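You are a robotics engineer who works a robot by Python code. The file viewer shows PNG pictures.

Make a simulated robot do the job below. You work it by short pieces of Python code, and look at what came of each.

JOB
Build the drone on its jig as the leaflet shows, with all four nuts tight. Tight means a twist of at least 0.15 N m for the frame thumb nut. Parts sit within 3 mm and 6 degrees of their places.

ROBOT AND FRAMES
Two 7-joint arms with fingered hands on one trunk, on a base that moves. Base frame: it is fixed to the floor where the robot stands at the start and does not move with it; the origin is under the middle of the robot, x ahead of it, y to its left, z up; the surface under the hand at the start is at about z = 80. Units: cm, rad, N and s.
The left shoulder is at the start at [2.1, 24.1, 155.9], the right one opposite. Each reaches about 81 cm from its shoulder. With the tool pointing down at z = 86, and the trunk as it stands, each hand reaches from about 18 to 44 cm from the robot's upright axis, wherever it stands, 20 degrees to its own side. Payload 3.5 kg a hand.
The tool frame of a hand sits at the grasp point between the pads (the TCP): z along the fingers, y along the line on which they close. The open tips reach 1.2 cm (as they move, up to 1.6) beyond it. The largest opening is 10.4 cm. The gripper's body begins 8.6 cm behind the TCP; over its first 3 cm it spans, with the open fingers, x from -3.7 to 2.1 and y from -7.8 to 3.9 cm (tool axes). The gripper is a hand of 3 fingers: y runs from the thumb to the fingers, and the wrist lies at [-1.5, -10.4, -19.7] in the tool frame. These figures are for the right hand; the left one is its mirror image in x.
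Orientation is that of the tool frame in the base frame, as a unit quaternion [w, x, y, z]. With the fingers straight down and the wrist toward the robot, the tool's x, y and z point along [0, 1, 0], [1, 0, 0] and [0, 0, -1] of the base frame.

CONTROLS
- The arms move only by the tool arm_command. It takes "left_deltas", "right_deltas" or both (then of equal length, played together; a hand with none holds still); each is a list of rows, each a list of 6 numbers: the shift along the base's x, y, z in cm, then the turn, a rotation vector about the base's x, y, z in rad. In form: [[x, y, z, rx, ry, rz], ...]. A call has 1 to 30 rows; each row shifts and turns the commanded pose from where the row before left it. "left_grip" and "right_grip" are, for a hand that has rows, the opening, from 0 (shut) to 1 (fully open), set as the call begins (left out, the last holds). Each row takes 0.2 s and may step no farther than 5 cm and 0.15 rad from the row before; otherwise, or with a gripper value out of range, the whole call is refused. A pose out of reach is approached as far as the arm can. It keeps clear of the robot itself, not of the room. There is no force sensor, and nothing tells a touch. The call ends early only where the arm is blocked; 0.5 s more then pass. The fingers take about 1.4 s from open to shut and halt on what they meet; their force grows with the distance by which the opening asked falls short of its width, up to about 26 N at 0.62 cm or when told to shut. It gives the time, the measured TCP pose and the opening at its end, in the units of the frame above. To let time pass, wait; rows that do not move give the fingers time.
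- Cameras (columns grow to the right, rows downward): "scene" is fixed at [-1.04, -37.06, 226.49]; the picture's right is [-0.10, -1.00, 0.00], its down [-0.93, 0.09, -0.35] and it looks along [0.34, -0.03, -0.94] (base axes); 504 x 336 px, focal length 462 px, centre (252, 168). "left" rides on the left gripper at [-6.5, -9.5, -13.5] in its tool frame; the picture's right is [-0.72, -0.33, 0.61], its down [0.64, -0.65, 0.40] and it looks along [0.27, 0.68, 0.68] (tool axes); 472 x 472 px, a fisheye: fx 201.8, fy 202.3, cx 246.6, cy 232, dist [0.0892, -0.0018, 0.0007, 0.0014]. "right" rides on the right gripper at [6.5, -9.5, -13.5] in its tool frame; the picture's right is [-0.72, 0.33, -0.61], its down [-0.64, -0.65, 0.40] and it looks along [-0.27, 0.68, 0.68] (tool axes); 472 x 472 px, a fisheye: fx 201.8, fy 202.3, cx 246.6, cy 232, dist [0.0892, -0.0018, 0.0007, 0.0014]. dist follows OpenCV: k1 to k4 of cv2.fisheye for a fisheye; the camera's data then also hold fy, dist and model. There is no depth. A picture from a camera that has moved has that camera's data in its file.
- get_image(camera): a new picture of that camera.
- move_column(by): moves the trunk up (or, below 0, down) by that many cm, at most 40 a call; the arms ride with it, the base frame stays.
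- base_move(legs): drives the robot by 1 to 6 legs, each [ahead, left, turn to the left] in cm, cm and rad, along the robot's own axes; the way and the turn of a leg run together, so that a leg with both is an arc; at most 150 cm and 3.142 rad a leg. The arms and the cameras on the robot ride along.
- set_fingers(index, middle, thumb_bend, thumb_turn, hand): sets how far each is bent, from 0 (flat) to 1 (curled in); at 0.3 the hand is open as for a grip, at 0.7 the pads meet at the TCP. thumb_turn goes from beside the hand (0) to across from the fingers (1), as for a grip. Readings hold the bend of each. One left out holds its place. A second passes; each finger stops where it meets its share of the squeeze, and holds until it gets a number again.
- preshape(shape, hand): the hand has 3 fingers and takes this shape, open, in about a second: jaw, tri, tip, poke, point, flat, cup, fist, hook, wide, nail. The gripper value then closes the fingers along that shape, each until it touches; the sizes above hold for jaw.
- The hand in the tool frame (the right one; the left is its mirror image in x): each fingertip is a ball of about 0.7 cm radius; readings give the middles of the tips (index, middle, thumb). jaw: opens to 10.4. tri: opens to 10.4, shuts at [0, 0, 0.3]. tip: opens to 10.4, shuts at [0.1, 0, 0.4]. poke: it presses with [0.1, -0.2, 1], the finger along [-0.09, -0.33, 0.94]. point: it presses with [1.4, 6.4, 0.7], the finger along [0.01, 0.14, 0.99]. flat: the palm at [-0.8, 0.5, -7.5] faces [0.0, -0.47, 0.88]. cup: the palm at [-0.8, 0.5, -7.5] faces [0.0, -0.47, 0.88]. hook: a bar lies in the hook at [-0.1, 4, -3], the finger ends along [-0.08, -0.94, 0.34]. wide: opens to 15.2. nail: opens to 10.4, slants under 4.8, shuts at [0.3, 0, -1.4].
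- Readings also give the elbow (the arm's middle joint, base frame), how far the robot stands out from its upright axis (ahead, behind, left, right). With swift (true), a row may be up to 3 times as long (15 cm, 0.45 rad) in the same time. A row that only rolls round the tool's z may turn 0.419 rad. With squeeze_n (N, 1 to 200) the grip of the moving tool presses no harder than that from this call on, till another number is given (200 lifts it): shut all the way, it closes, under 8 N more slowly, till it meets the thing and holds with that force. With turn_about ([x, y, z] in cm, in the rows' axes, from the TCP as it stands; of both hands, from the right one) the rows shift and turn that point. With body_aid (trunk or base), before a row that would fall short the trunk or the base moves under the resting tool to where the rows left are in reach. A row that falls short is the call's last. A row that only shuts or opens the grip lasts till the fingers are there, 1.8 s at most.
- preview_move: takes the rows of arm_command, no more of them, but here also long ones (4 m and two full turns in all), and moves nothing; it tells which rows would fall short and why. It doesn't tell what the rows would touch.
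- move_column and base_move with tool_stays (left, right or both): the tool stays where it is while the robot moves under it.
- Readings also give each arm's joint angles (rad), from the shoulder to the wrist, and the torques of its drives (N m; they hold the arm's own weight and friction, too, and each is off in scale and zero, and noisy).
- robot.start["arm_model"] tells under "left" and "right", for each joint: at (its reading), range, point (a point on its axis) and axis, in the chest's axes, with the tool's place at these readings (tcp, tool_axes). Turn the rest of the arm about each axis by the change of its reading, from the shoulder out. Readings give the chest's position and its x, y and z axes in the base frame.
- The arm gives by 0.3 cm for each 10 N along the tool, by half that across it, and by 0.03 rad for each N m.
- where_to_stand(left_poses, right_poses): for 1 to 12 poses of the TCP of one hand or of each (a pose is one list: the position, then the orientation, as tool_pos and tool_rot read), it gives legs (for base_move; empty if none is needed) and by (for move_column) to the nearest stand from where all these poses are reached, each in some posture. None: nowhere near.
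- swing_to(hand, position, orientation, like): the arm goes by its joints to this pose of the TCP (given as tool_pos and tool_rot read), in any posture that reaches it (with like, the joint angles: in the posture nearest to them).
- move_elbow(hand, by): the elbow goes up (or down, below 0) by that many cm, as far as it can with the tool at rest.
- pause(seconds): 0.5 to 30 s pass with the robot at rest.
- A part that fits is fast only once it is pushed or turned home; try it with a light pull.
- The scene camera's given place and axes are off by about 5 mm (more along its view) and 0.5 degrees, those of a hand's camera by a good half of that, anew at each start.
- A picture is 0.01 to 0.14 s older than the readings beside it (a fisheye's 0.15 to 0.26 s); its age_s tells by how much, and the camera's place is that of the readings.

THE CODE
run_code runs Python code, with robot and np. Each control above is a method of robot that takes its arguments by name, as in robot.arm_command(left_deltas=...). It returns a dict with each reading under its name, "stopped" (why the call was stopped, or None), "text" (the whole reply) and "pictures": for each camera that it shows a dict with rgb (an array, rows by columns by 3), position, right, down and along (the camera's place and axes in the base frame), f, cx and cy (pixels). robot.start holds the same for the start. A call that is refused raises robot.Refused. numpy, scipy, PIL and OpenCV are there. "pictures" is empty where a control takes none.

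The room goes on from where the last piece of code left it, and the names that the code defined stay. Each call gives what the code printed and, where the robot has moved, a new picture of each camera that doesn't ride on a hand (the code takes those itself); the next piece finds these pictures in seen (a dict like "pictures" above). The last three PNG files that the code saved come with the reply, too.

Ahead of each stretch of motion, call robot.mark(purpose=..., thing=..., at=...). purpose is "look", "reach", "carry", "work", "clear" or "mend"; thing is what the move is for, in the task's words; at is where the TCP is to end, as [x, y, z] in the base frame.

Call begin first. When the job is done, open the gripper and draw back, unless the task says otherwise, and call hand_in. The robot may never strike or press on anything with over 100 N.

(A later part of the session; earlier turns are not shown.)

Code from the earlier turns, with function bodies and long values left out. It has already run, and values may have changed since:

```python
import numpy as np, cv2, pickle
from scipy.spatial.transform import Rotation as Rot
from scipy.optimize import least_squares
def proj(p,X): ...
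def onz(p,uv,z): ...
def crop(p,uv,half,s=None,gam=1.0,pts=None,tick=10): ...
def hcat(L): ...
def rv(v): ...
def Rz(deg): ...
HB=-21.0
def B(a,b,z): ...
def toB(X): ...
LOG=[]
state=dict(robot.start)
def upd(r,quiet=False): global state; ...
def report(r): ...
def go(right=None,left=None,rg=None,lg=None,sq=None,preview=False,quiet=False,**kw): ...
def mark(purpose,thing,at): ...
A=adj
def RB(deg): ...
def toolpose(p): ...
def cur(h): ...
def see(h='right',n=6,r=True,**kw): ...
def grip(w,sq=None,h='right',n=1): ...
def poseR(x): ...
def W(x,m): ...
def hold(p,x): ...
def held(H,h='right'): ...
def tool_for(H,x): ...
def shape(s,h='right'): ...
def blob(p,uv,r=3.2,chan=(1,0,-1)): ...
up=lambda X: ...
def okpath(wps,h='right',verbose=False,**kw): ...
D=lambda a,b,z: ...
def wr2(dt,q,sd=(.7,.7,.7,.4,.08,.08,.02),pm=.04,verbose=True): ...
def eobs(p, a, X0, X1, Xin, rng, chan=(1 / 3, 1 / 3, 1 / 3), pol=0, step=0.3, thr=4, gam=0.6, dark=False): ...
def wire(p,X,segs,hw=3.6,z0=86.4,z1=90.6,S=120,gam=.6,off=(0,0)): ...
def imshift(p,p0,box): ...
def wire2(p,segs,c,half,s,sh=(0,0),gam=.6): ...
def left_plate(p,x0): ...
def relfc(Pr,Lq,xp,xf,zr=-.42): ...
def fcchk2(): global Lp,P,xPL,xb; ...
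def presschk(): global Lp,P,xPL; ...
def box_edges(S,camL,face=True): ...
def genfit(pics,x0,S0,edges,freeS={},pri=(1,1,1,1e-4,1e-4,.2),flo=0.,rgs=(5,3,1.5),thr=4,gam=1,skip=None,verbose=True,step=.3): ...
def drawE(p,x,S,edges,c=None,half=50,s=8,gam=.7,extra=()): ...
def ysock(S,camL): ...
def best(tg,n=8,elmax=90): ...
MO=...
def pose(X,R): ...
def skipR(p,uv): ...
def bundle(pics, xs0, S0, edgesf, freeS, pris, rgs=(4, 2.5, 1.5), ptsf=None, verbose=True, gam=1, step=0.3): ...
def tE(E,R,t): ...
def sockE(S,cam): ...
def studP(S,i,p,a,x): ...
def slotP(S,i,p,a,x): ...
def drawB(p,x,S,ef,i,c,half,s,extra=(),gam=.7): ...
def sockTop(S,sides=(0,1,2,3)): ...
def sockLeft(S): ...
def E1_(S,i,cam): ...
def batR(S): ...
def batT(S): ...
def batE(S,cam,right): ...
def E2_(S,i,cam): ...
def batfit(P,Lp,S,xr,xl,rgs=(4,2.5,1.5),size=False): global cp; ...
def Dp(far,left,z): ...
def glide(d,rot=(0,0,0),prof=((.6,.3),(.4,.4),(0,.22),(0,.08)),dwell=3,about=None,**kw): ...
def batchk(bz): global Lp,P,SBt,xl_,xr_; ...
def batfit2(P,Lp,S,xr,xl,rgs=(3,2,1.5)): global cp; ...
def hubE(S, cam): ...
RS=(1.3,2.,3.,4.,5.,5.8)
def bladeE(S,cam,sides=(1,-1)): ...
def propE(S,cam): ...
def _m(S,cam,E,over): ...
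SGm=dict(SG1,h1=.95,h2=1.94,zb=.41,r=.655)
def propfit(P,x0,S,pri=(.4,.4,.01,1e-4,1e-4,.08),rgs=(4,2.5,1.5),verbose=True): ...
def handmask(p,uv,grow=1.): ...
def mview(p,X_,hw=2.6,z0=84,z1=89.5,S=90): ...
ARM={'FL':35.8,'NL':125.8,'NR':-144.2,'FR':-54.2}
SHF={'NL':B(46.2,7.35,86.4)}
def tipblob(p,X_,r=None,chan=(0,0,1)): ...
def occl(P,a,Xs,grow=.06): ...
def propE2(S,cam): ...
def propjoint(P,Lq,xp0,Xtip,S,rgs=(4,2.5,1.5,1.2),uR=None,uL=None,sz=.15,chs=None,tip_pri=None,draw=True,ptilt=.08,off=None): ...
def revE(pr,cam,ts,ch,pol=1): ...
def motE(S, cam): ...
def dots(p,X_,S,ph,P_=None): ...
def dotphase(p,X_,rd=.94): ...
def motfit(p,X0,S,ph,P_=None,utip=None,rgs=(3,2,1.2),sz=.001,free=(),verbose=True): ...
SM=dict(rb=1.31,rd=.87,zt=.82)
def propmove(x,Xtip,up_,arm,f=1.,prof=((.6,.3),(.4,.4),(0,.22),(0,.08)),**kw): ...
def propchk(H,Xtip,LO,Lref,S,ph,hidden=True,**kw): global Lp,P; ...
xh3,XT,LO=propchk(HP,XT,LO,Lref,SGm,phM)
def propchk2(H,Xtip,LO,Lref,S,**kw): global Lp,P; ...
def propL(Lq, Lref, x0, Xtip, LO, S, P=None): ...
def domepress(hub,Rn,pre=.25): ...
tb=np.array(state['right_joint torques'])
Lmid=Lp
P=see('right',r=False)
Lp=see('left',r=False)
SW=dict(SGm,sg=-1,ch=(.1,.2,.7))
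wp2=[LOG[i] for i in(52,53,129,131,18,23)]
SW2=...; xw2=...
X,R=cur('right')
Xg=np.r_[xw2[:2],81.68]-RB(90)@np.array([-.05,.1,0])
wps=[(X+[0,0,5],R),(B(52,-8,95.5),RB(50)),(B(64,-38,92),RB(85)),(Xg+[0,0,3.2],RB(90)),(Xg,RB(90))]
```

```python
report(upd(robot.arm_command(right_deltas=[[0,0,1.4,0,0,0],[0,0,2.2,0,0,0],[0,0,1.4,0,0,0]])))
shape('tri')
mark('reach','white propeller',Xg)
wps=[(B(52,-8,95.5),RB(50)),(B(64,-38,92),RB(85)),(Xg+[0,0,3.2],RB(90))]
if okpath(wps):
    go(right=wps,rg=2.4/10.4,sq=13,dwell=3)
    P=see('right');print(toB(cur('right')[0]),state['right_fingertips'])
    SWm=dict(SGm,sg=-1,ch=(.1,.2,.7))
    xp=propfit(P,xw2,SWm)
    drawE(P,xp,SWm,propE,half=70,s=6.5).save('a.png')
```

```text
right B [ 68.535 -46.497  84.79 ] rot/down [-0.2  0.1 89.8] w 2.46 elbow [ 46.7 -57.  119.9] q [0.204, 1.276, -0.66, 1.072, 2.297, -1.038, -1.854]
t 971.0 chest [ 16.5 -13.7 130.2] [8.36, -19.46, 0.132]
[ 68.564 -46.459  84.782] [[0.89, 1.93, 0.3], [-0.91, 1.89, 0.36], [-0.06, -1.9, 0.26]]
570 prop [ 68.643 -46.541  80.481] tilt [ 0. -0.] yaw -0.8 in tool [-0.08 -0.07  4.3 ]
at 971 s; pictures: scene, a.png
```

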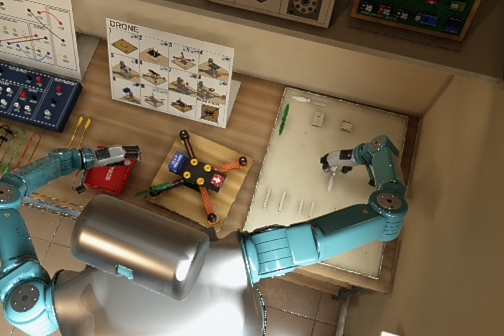

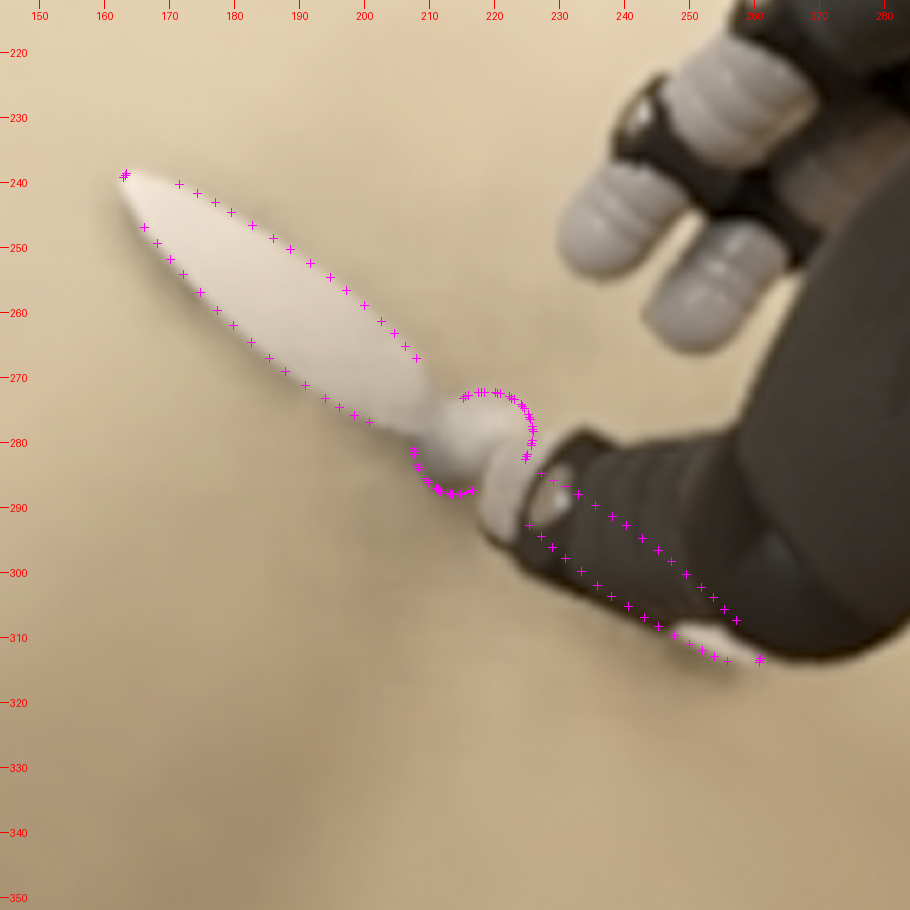

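```python
def RT(yaw,t):return rv(-np.radians(t)*(Rz(HB+yaw)@np.array([0,1.,0])))@RB(yaw)
print((RT(90,3.5)@[0,-1,0])[2])
def togrip(xp,Rn,hz=.82,y=.05):
    X,R=cur('right');Xn=xp[:3]+[0,0,hz]-Rn@np.array([-.05,y,.35]);print('to',toB(Xn),toB(Xn-X));glide(Xn-X,rot=Rot.from_matrix(Rn@R.T).as_rotvec(),prof=((.6,.3),(.4,.38),(0,.24),(0,.08)),dwell=3)
xp[2]=80.46
togrip(xp,RT(89.3,3.5))
P=see('right',r=False);xp=propfit(P,xp,SWm);I1=drawE(P,xp,SWm,propE,half=60,s=7)
X,R=cur('right');e=(xp[:3]+[0,0,.82]-X)@R;print(e.round(2))
if abs(e[0]+.05)<.2 and abs(e[1]-.05)<.22:
    grip(0,sq=13,n=2)
    P=see('right',r=False);xp=propfit(P,xp,SWm);hcat([I1,drawE(P,xp,SWm,propE,half=60,s=7)]).save('a.png')
else:I1.save('a.png')
```

```text
-0.061048539534856866
to [ 68.592 -46.611  81.626] [ 0.028 -0.153 -3.156]
571 prop [ 68.552 -46.591  80.459] tilt [ 0. -0.] yaw 0.2 in tool [-0.05  0.08  1.17]
[-0.05  0.13  0.35]
width 0.78 [[0.81, 0.81, 0.37], [-0.9, 0.97, 0.29], [-0.1, -1.12, 0.17]] [0.7, 0.69, 0.67, 1.0] t 974.1
572 prop [ 68.581 -46.774  80.457] tilt [ 0. -0.] yaw 7.0 in tool [-0.09 -0.08  1.15]
at 974 s; pictures: scene, a.png
```

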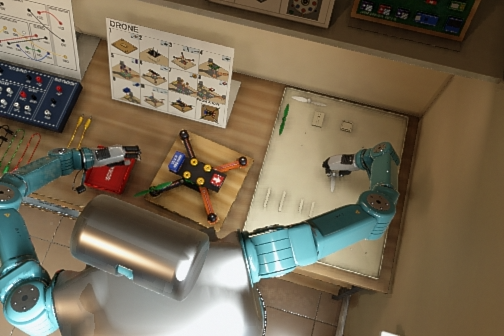

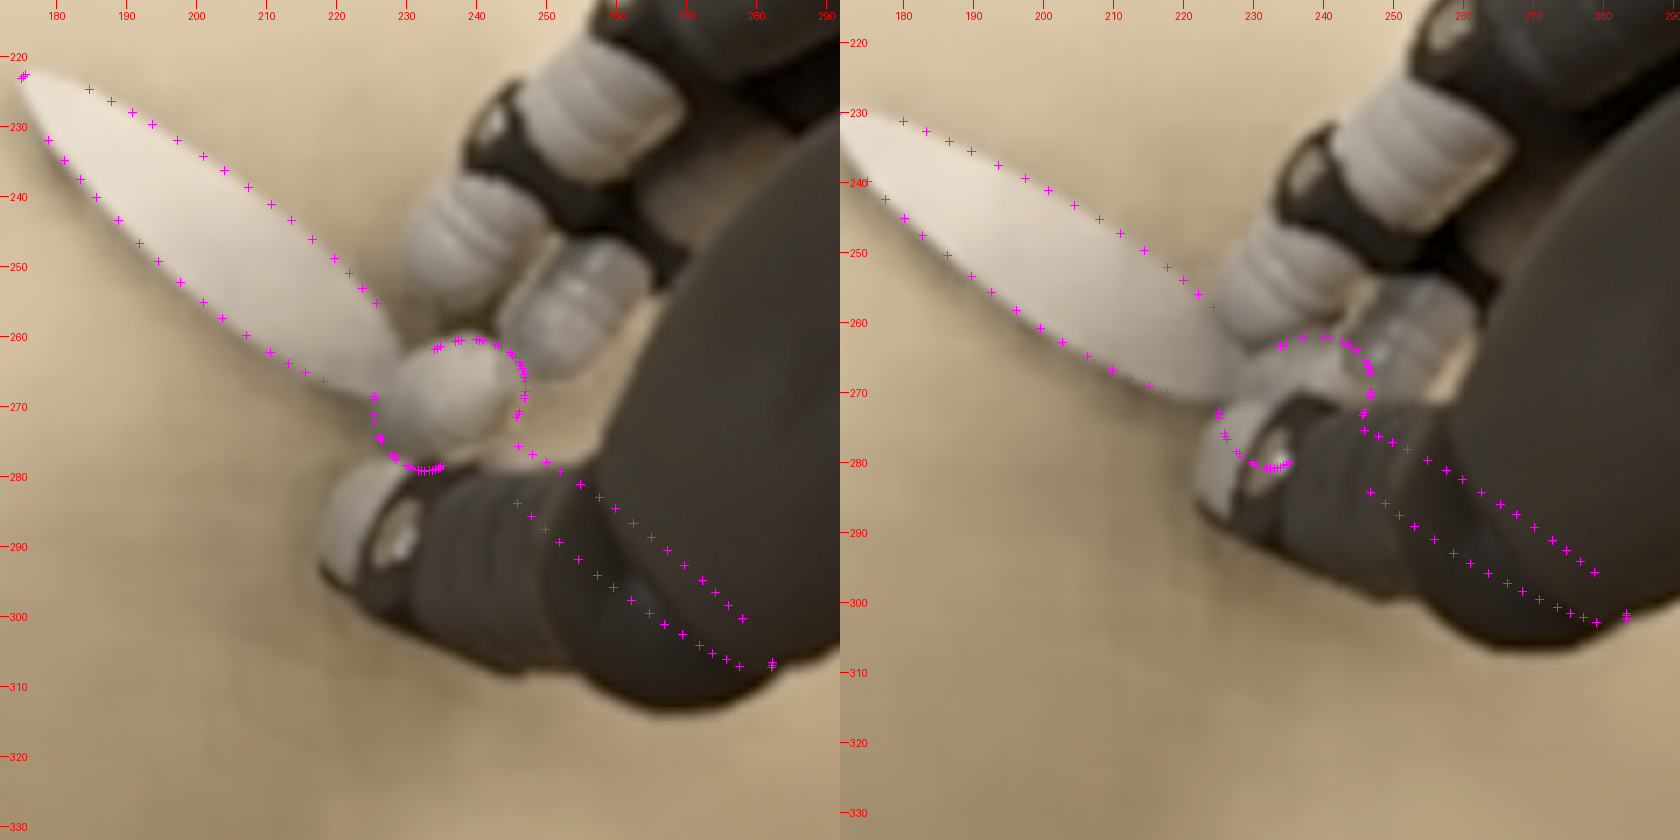

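```python
HP=hold(P,xp)
SHF['NR']=np.r_[MO['NR'][:2],86.4]+D(-.05,-.1,0)
xt=np.r_[SHF['NR']+[0,0,.85+2.2],0,0,np.radians(ARM['NR']+180)]
Xg,Rg=tool_for(HP,xt);X,R=cur('right');print(toB(Xg))
wps=[(X+[0,0,2.],R),(X+D(-2,2.5,7.5),R),(B(48,-20,93.5),RT(113,3.5)),(Xg,Rg)]
mark('carry','white propeller',Xg-[0,0,3])
if okpath(wps,v=3.4,blend=2.):
    go(right=wps,v=3.4,blend=2.,dwell=3)
    P=see('right',r=False);Lp=see('left',r=False)
    xh=propfit(P,held(HP),SWm,pri=(.4,.4,.05,.05,.05,.08),rgs=(4,2.5,1.5))
    hcat([drawE(P,xh,SWm,propE,half=62,s=6.5),wire(Lp,SHF['NR'],[],hw=7,z0=83.5,z1=94,S=75)]).save('a.png')
```

```text
[ 43.022 -13.483  90.606]
right B [ 42.788 -13.578  90.75 ] rot/down [  3.9  -2.5 118.5] w 0.66 elbow [ 46.4 -50.8 111. ] q [0.283, 0.923, -0.833, 2.251, 1.169, -1.012, -0.672]
t 978.0 chest [ 16.7 -13.8 130. ] [8.36, -19.46, 0.132]
573 prop [ 43.093 -13.385  89.649] tilt [-3. -4.] yaw 38.7 in tool [-0.21 -0.06  1.13]
at 978 s; pictures: scene, a.png
```

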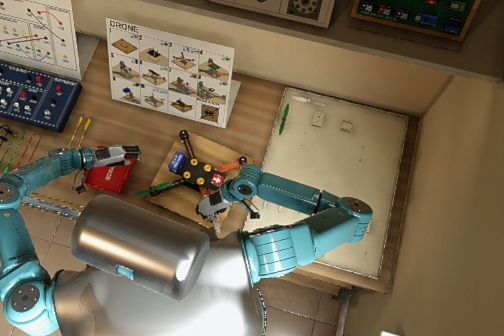

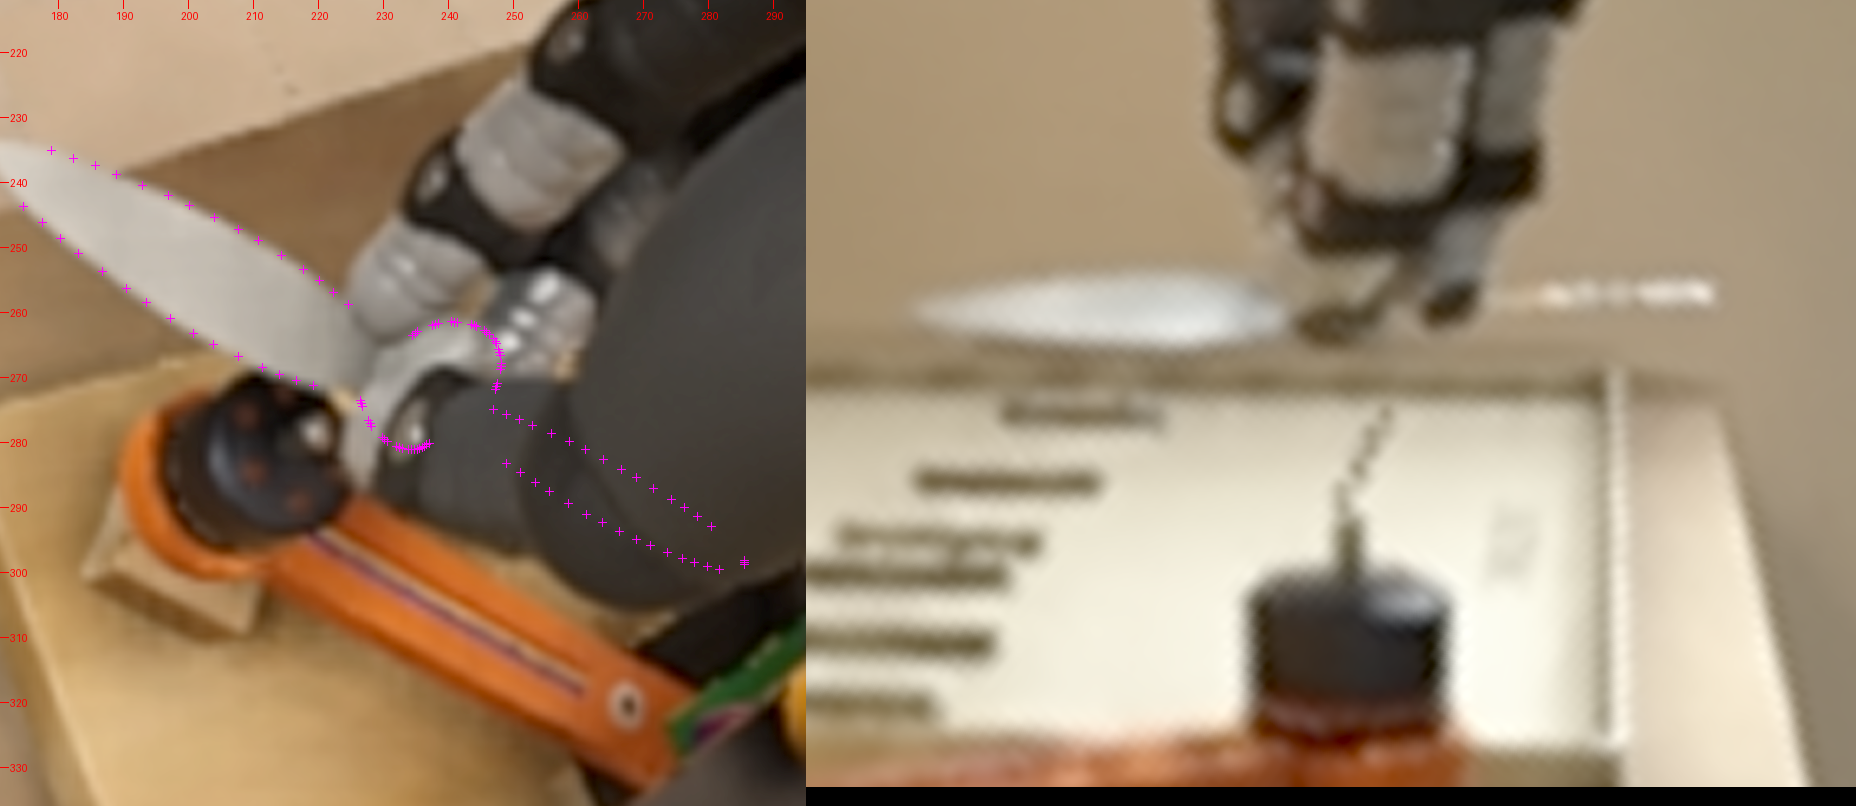

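```python
def motfit2(p,X0,S,rgs=(4,2.5,1.5),P_=None,vert=True):
    # outline only, against any lighter ground; moves across the line of sight
    a=A(p);d=X0-a['position'];d/=np.linalg.norm(d);n=np.cross(d,[0,0,1]);n/=np.linalg.norm(n);u=np.array([0,0,1.]) if vert else np.cross([0,0,1],n);v=np.zeros(2);f=lambda v:X0+v[0]*n+v[1]*u
    for rg in rgs:
        X_=f(v);cam=a['position']-X_;M=[];U=[]
        for e in motE(S,cam):
            o=eobs(p,a,X_+e[0],X_+e[1],X_+e[2],rg,(-.5,-.5,0),1,thr=5,gam=1,step=.25)
            if len(o):
                m=e[0]+o[:,:1]*(e[1]-e[0]);k=np.abs(m@n)>.45
                if P_ is not None:k&=~occl(P_,a,X_+m,grow=.2)
                M.append(m[k]);U.append(o[k,1:])
        M=np.concatenate(M);U=np.concatenate(U)
        s=least_squares(lambda v:((proj(a,f(v)+M)-U[:,:2])*U[:,2:]).sum(1),v,loss='soft_l1',f_scale=.3);v=s.x
    motfit2.pts=list(U[:,:2]);print(p['i'],'motor',toB(f(v)),len(M),'med %.2f'%np.median(abs(s.fun)));return f(v)
# check of the outline's height against the shaft tip, on the near-left motor
Xq=motfit2(LOG[541],B(46.44,7.5,86.4),SM);print('NL tip over top',(onz(A(LOG[541]),tipblob(LOG[541],B(46.44,7.5,87.2)),87.2)),np.linalg.norm(proj(A(LOG[541]),Xq+[0,0,.82])-tipblob(LOG[541],B(46.44,7.5,87.2))),proj(A(LOG[541]),Xq+[0,0,.82]),tipblob(LOG[541],B(46.44,7.5,87.2)))
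XmL=motfit2(Lp,SHF['NR'],SM);IL=crop(A(Lp),proj(A(Lp),XmL),16,s=14,gam=.7,pts=motfit2.pts+[proj(A(Lp),XmL+[0,0,.82])])
uR=blob(P,(219.5,278.5),r=3.0,chan=(0,0,1))
X0=onz(A(P),uR,87.2)-[0,0,.82];phM=dotphase(P,X0,.87);XmR,_,phM=motfit(P,X0,SM,phM,P);print(toB(X0))
hcat([IL,crop(A(P),uR,25,s=9,gam=.6,pts=motfit.pts+[uR,proj(A(P),XmR+[0,0,.82])])]).save('b.png')
uL=proj(A(Lp),XmL+[0,0,.85]);uR2=(uR+proj(A(P),XmR+[0,0,.82]))/2
xh2,XT,LO=propjoint(P,Lp,xh,XmR+[0,0,.82],SWm,uR=uR2,uL=uL,off=XmL-XmR)
xh2,XT,LO=propjoint(P,Lp,xh2,XT,SWm,uR=uR2,uL=uL,off=LO,rgs=(2.5,1.5,1.2))
```

```text
541 motor [46.398  7.484 86.256] 33 med 0.12
NL tip over top [46.06  -9.626 87.2  ] 1.368909843832409 [337.499 162.525] [336.216 162.048]
574 motor [ 42.889 -13.462  86.163] 40 med 0.11
573 motor [ 42.94  -12.895  86.38 ] {} edges 6 dots 3 ph 12.3 med 0.60
[ 42.907 -12.992  86.38 ]
hub-tip [ 0.24 -0.54  2.56] sd [0.04 0.05 0.05] tilt [-6.  -6.5] yaw 38.5 in tool [-0.2  -0.19  0.98] tip [ 42.92 -12.97  87.24] loff [-0.02 -0.61 -0.25] n [31, 44] tipres [0. 0. 0. 0.]
hub-tip [ 0.26 -0.54  2.57] sd [0.04 0.05 0.05] tilt [-6.3 -6.7] yaw 38.5 in tool [-0.2  -0.23  0.9 ] tip [ 42.92 -13.02  87.3 ] loff [-0.02 -0.66 -0.33] n [32, 44] tipres [0. 0. 0. 0.]
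at 978 s; pictures: b.png, a.png
```

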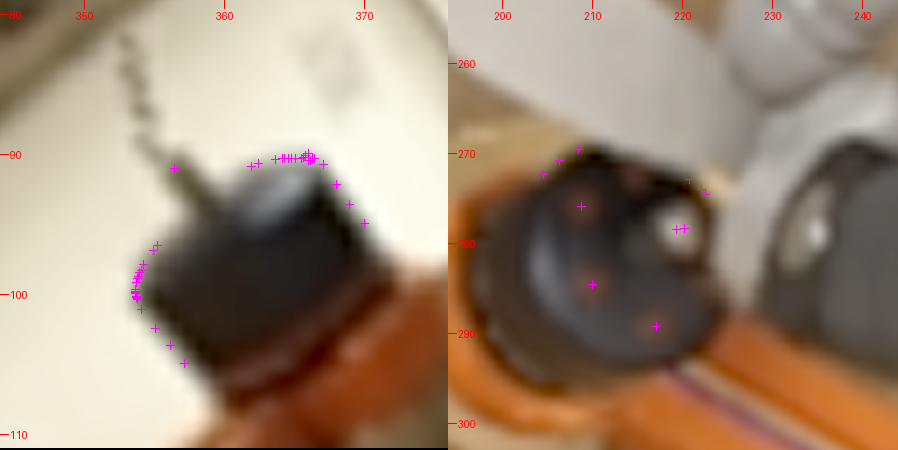

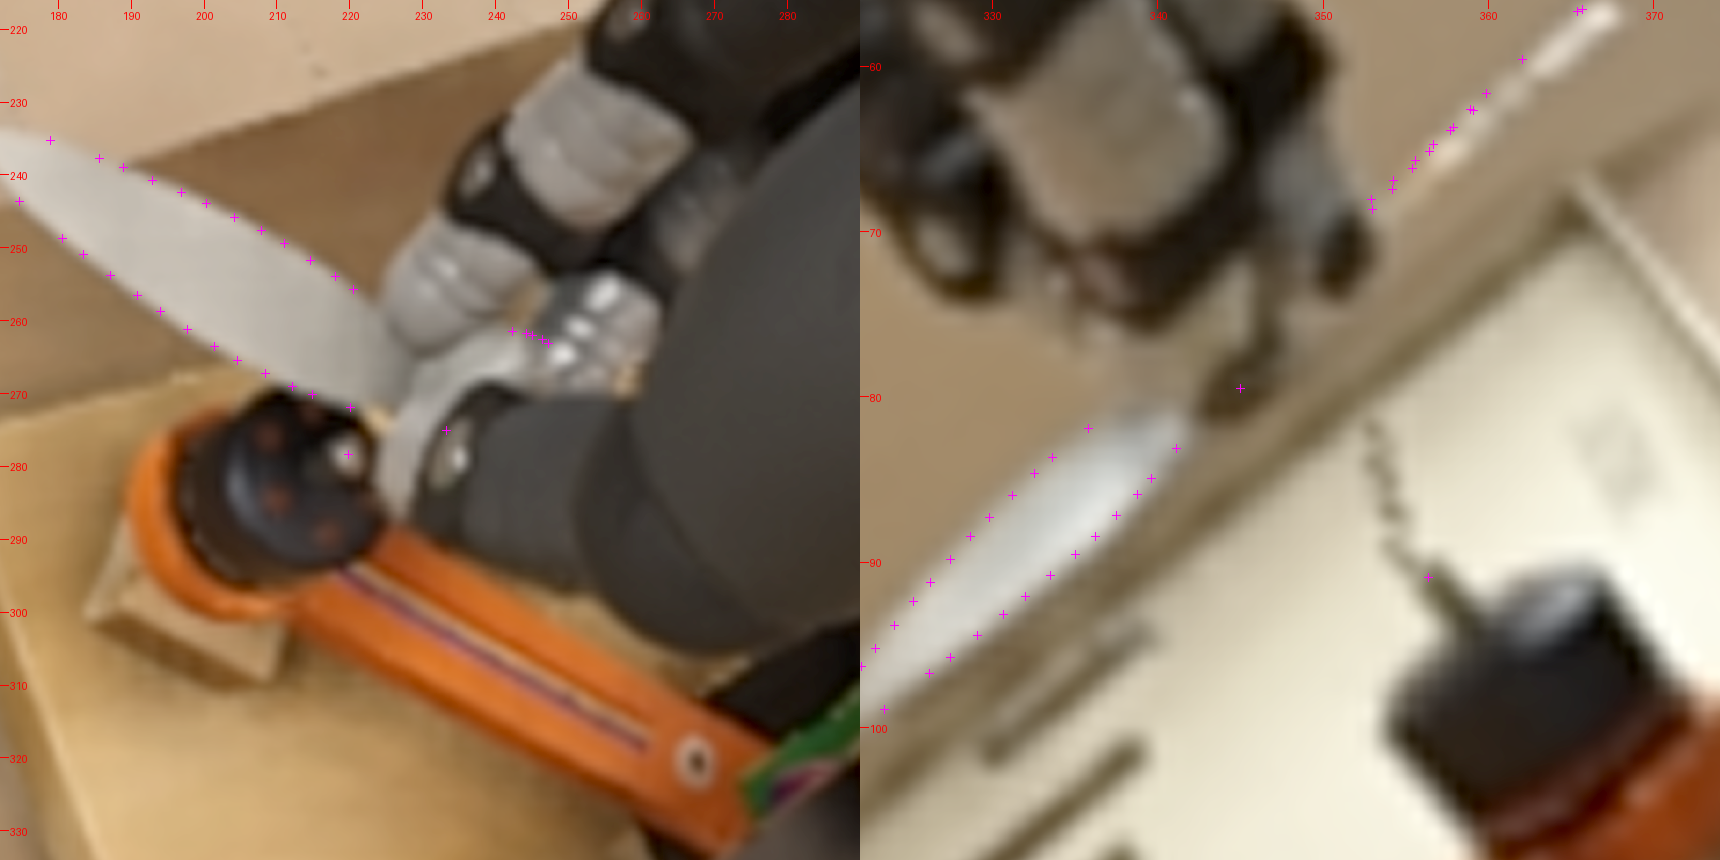

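```python
def propobs(p,a,xi,S,rg,ch=None):
    cam=(a['position']-xi[:3])@poseR(xi);M=[];U=[];ch=S['ch'] if ch is None else ch
    E=[e for e in propE2(S,cam)];nb=len(bladeE(S,cam));H=E[:-nb]
    def add(e,o):
        if len(o):M.append(np.array(e[0])+o[:,:1]*(np.array(e[1])-np.array(e[0])));U.append(o[:,1:])
    for e in H:add(e,eobs(p,a,W(xi,e[0]),W(xi,e[1]),W(xi,e[2]),rg,ch,e[3],thr=2.5,gam=1,step=.3))
    for s in(1,-1):
        Bs=bladeE(S,cam,sides=(s,));n=len(RS)-1
        for j in range(n):
            e1,e2=Bs[j],Bs[n+j];c0=(e1[0]+e2[0])/2;c1=(e1[1]+e2[1])/2;t=proj(a,W(xi,c1))-proj(a,W(xi,c0));t/=np.linalg.norm(t);w=abs((proj(a,W(xi,(e1[0]+e1[1])/2))-proj(a,W(xi,(e2[0]+e2[1])/2)))@[t[1],-t[0]])
            if w<2.8:add((c0,c1),eobs(p,a,W(xi,c0),W(xi,c1),W(xi,c0+[0,0,1]),rg,tuple(-np.array(ch)),0,thr=1.5,gam=1,step=.2,dark=True))
            else:
                for e in(e1,e2):add(e,eobs(p,a,W(xi,e[0]),W(xi,e[1]),W(xi,e[2]),rg,ch,e[3],thr=2.5,gam=1,step=.3))
        e=Bs[-1];u=proj(a,W(xi,[s*S['Rt'],0,S['zb']]))
        if p['cam']=='right':
            for k in range(2):add(e,eobs(p,a,W(xi,e[0]),W(xi,e[1]),W(xi,e[2]),rg,ch,e[3],thr=2.5,gam=1,step=.3))
    return np.concatenate(M),np.concatenate(U)
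def propjoint(P,Lq,xp0,Xtip,S,rgs=(4,2.5,1.5,1.2),uR=None,uL=None,sz=.15,chs=(None,None),tip_pri=None,draw=True,ptilt=.1,off=None,zin=(1.2,.08),xyin=(-.12,-.0,.12)):
    pics=[P]+([Lq] if Lq is not None else []);AA=[A(p) for p in pics];off=np.zeros(3) if off is None else off
    us=[uR,uL];Xt,Rt=toolpose(P);pri=np.array([.5,.5,.3,ptilt,ptilt,.1,.5,.5,sz,.3,.3,.3])
    if tip_pri is not None:pri[6:9]=tip_pri
    un=lambda v:(xp0+v[:6]*pri[:6],Xtip+v[6:9]*pri[6:9],[np.zeros(3),off+v[9:]*pri[9:]])
    v=np.zeros(12);tp=np.array(P['tips']).reshape(3,3)
    for rg in rgs:
        x,Xs,of=un(v);OB=[]
        for i,(p,a) in enumerate(zip(pics,AA)):
            M,U=propobs(p,a,x+up(of[i]),S,rg,chs[i]);k=~occl(P,dict(a,position=a['position']-of[i]),W(x,M))
            if i==0:k&=~handmask(p,U[:,:2])
            OB.append((M[k],U[k]))
        def res(v):
            x,Xs,of=un(v);r=np.concatenate([((proj(a,W(x+up(o),M))-U[:,:2])*U[:,2:]).sum(1)/.5 for a,o,(M,U) in zip(AA,of,OB)]);c=max(1,rg/1.5)
            g=(W(x,[0,0,.82])-Xt)@Rt;ex=[(g[2]+.82-zin[0])/zin[1],(g[0]-xyin[0])/xyin[2],(g[1]-xyin[1])/xyin[2]] if zin else []
            return np.concatenate([v]+[(proj(a,Xs+o)-u)/.25 for a,o,u in zip(AA,of,us) if u is not False and u is not None]+[ex,np.sign(r)*c*np.sqrt(np.log1p((r/c)**2))])
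        s=least_squares(res,v);v=s.x
    x,Xs,of=un(v);Cv=np.linalg.inv(s.jac.T@s.jac)*np.outer(pri,pri);J=np.c_[np.eye(3),np.zeros((3,3)),-np.eye(3),np.zeros((3,3))];Q_=Rz(-HB)@J;sd=np.sqrt(np.diag(Q_@Cv@Q_.T))
    print('hub-tip',toB(x[:3]-Xs).round(2),'sd',sd.round(2),'tilt',np.degrees(toB(x[3:5])).round(1),'yaw %.1f'%np.degrees(x[5]),'grip pt in tool',((W(x,[0,0,.82])-Xt)@Rt).round(2),'tip',toB(Xs).round(2),'loff',toB(of[1]).round(2),'n',[len(o[0]) for o in OB],'cost %.0f'%(2*s.cost))
    if draw:
        ims=[]
        for i,(p,a,o,(M,U)) in enumerate(zip(pics,AA,of,OB)):
            k=202/np.linalg.norm(x[:3]-a['position']);h=int(k*6.2);ims.append(crop(a,proj(a,(x[:3]+Xs)/2+o+[0,0,.7]),h,s=450/h,gam=.7,pts=list(proj(a,W(x+up(o),M)))+[proj(a,Xs+o),proj(a,x[:3]+o)]+[proj(a,W(x+up(o),[s_*6.35,0,.41])) for s_ in(-1,1)]))
        hcat(ims).save('a.png')
    return x,Xs,of[1]
uL=proj(A(Lp),XmL+[0,0,.9])
xh2,XT,LO=propjoint(P,Lp,xh2+up([0,0,-.2]),XmR+[0,0,.82],SWm,uR=uR2,uL=uL,off=np.array([0,0,-.2]))
xh2,XT,LO=propjoint(P,Lp,xh2,XT,SWm,uR=uR2,uL=uL,off=LO,rgs=(2.5,1.5,1.2));print(state['right_fingertips'])
```

```text
hub-tip [ 0.21 -0.45  2.41] sd [0.04 0.05 0.04] tilt [-5.  -6.5] yaw 37.7 grip pt in tool [-0.17  0.05  0.31] tip [ 42.92 -12.99  87.25] loff [-0.06  0.04 -0.09] n [34, 39] cost 13
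hub-tip [ 0.21 -0.44  2.4 ] sd [0.04 0.05 0.04] tilt [-4.9 -6.4] yaw 37.7 grip pt in tool [-0.17  0.05  0.31] tip [ 42.92 -12.99  87.26] loff [-0.07  0.11 -0.09] n [34, 39] cost 12
[[0.78, 0.69, 0.41], [-0.9, 0.97, 0.29], [-0.04, -1.02, 0.19]]
at 978 s; pictures: a.png
```

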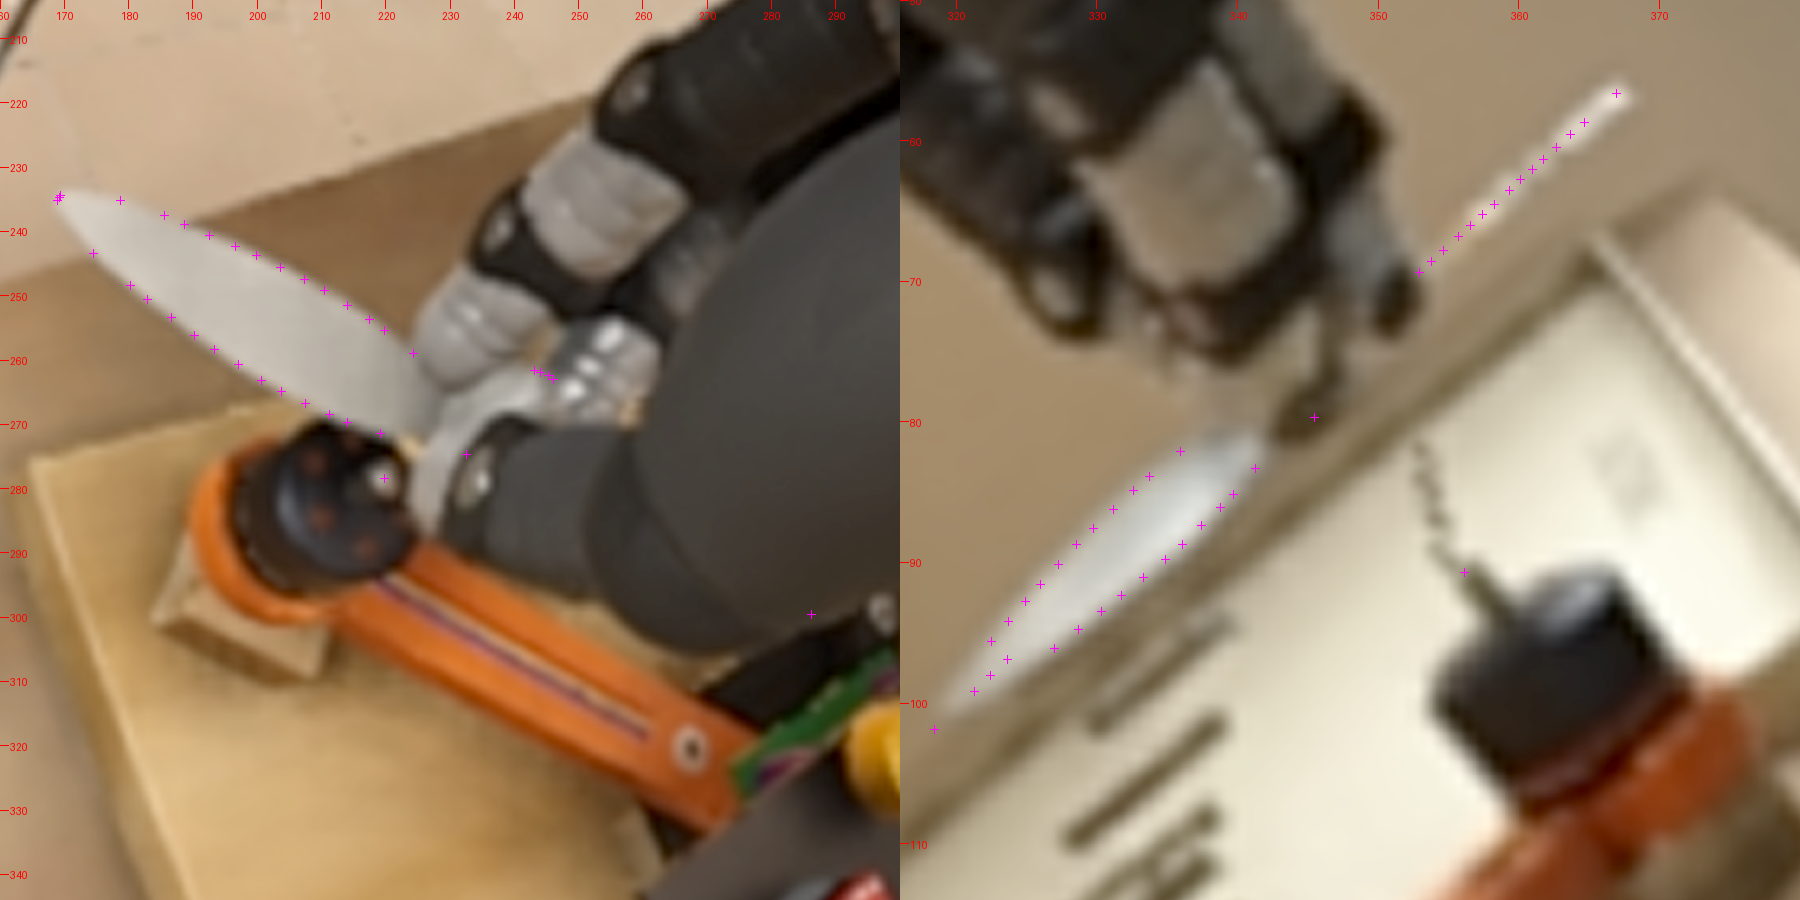

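```python
Lref=(Lp,uL.copy(),(350,96,378,112));HP=hold(P,xh2)
propmove(xh2,XT,.45,ARM['NR'],f=.95,prof=((.4,.25),(.35,.35),(.25,.27),(0,.13)))
def propchk(H,Xtip,LO,Lref,S,ph,**kw):
    global P,Lp
    P=see('right',r=False);Lp=see('left',r=False)
    Xm,_,ph=motfit(P,Xtip-[0,0,SM['zt']],SM,ph,P,rgs=(4,2.5,1.5));uR=proj(A(P),Xm+[0,0,SM['zt']]);mp=list(motfit.pts)
    crop(A(P),uR,30,s=14,gam=.6,pts=mp+[uR]).save('b.png')
    Lq,uL0,box=Lref;sh=imshift(Lp,Lq,box)[:2];print('left shift',sh.round(2))
    return propjoint(P,Lp,held(H),Xm+[0,0,SM['zt']],S,uR=uR,uL=uL0+sh,off=LO,**kw)
xh3,XT,LO=propchk(HP,XT,LO,Lref,SWm,phM)
```

```text
move [-0.21  0.44 -1.95] [ 4.8  6.  -1.9]
575 motor [ 42.975 -12.884  86.443] {} edges 3 dots 1 ph 11.4 med 0.10
left shift [0.07 0.06]
hub-tip [ 0.11 -0.23  0.56] sd [0.04 0.06 0.04] tilt [-2.2  0.5] yaw 37.6 grip pt in tool [-0.16  0.05  0.26] tip [ 42.97 -12.78  87.16] loff [-0.15  0.1   0.05] n [35, 22] cost 21
at 980 s; pictures: scene, b.png, a.png
```

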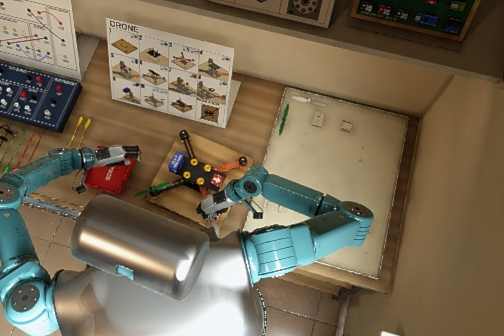

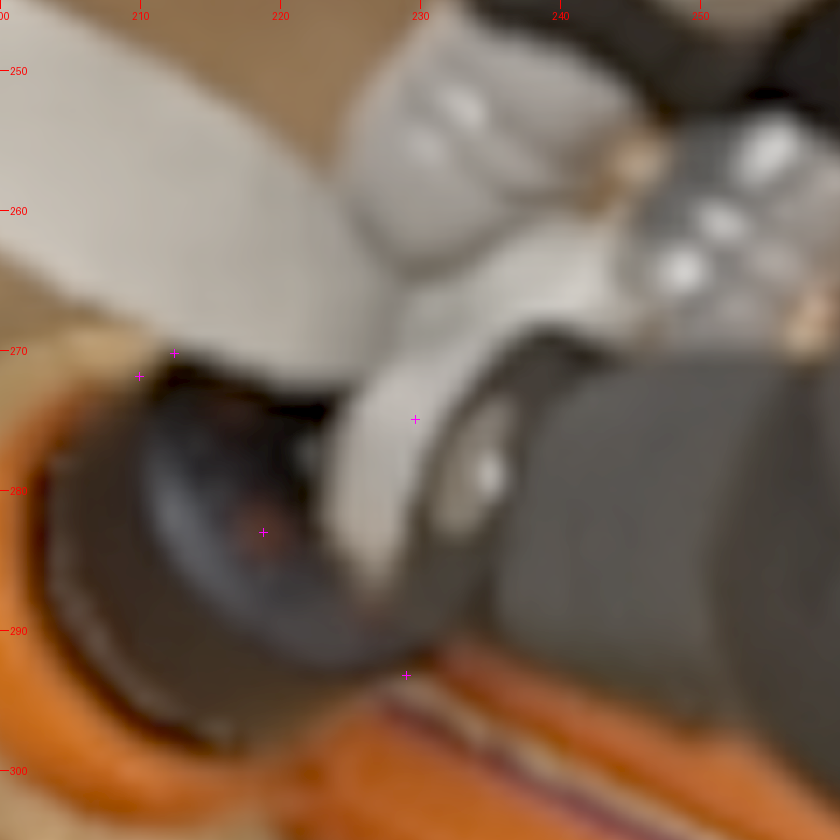

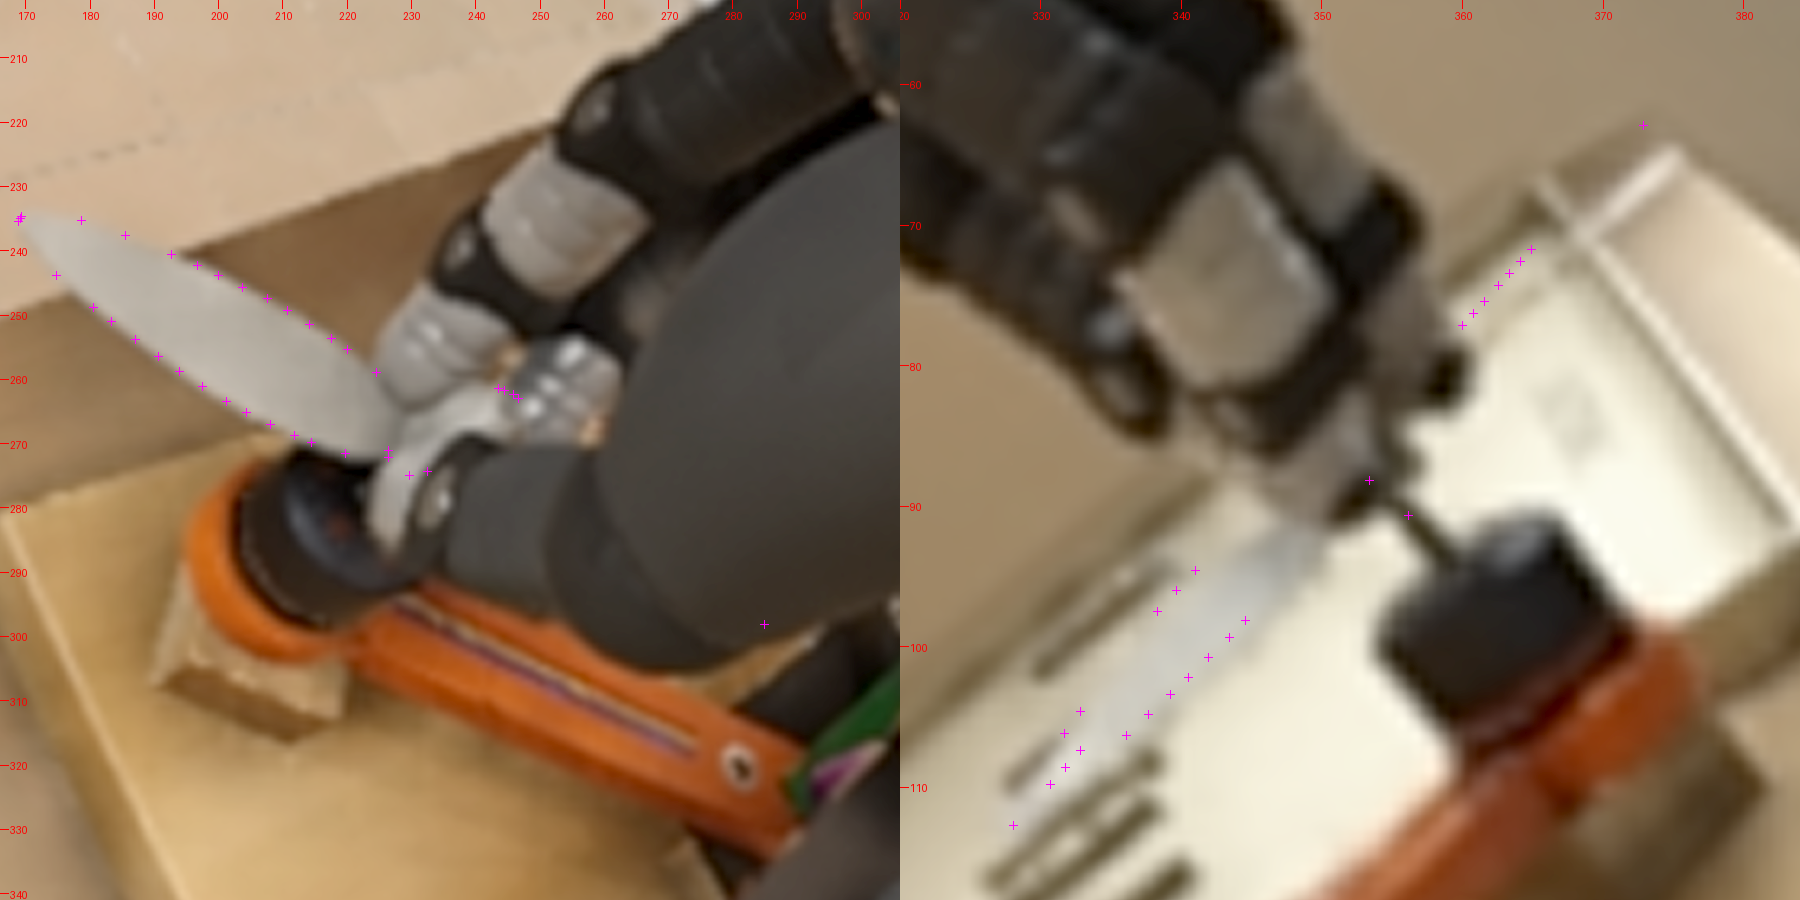

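```python
def mountE(S,cam):
    E1a,_=revE(np.array([[S['r1'],S['z1']]]),cam,np.arange(200,341,10),(-1,0,0))
    E1b,_=revE(np.array([[S['r2'],S['z2']]]),cam,np.arange(205,336,10),(1,-1.1,-.3))
    return E1a+E1b
def mountfit(p,X0,S,free=(),rgs=(4,2.5,1.5),fix=False,arm=None):
    a=A(p);S0=dict(S);v=np.zeros(2+len(free))
    def un(v):
        S=dict(S0)
        for k,n in enumerate(free):S[n]=S0[n]+.2*v[2+k]
        return S,X0+np.r_[v[:2]*(1e-4 if fix else .4),0]
    for rg in rgs:
        S,X_=un(v);cam=a['position']-X_;E=mountE(S,cam);O=[eobs(p,a,X_+e[0],X_+e[1],X_+e[2],rg,e[4],e[3],thr=4,gam=1) for e in E]
        if arm is not None:
            da=Rz(HB+arm+180)@np.array([1.,0,0]);O=[o if e[0]@da<.75 else o[:0] for e,o in zip(E,O)]
        def res(v):
            S,X_=un(v);r=np.concatenate([((proj(a,X_+e[0]+o[:,:1]*(e[1]-e[0]))-o[:,1:3])*o[:,3:]).sum(1)/.5 for e,o in zip(mountE(S,cam),O) if len(o)]);return np.r_[v,np.sign(r)*1.5*np.sqrt(np.log1p((r/1.5)**2))]
        s=least_squares(res,v);v=s.x
    S,X_=un(v);mountfit.pts=[q for o in O for q in o[:,1:3]];print(p['i'],toB(X_),{k:round(float(S[k]),2) for k in free},len(mountfit.pts),'med %.2f'%np.median(abs(s.fun)));return X_,S
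P0_=LOG[573];Xtop0=onz(A(P0_),uR2,87.22)-[0,0,.82]
_,SMo=mountfit(P0_,Xtop0,dict(r1=1.31,z1=-1.55,r2=1.55,z2=-2.6),free=('r1','z1','r2','z2'),fix=True,arm=ARM['NR']);I1=crop(A(P0_),(205,285),25,s=12,gam=.6,pts=mountfit.pts)
Xtop,_=mountfit(P,Xtop0,SMo,arm=ARM['NR']);hcat([I1,crop(A(P),(213,285),25,s=12,gam=.6,pts=mountfit.pts)]).save('b.png')
sh=imshift(Lp,Lref[0],Lref[2])[:2]
xh3,XT,LO=propjoint(P,Lp,held(HP),Xtop+[0,0,.82],SWm,uR=proj(A(P),Xtop+[0,0,.82]),uL=Lref[1]+sh,off=np.array([-.07,.1,-.09]),chs=(None,(-1.6,0,1.6)),ptilt=.03,rgs=(2.5,1.5,1.2))
```

```text
573 [ 42.923 -12.959  86.4  ] {'r1': 1.47, 'z1': -1.62, 'r2': 1.6, 'z2': -2.58} 54 med 0.32
575 [ 42.953 -12.939  86.4  ] {} 50 med 0.40
hub-tip [0.19 0.04 0.39] sd [0.03 0.05 0.04] tilt [-0.8 -0.2] yaw 35.9 grip pt in tool [-0.18  0.02  0.26] tip [ 42.94 -13.04  87.32] loff [-0.03  0.06 -0.19] n [33, 45] cost 28
at 980 s; pictures: b.png, a.png
```

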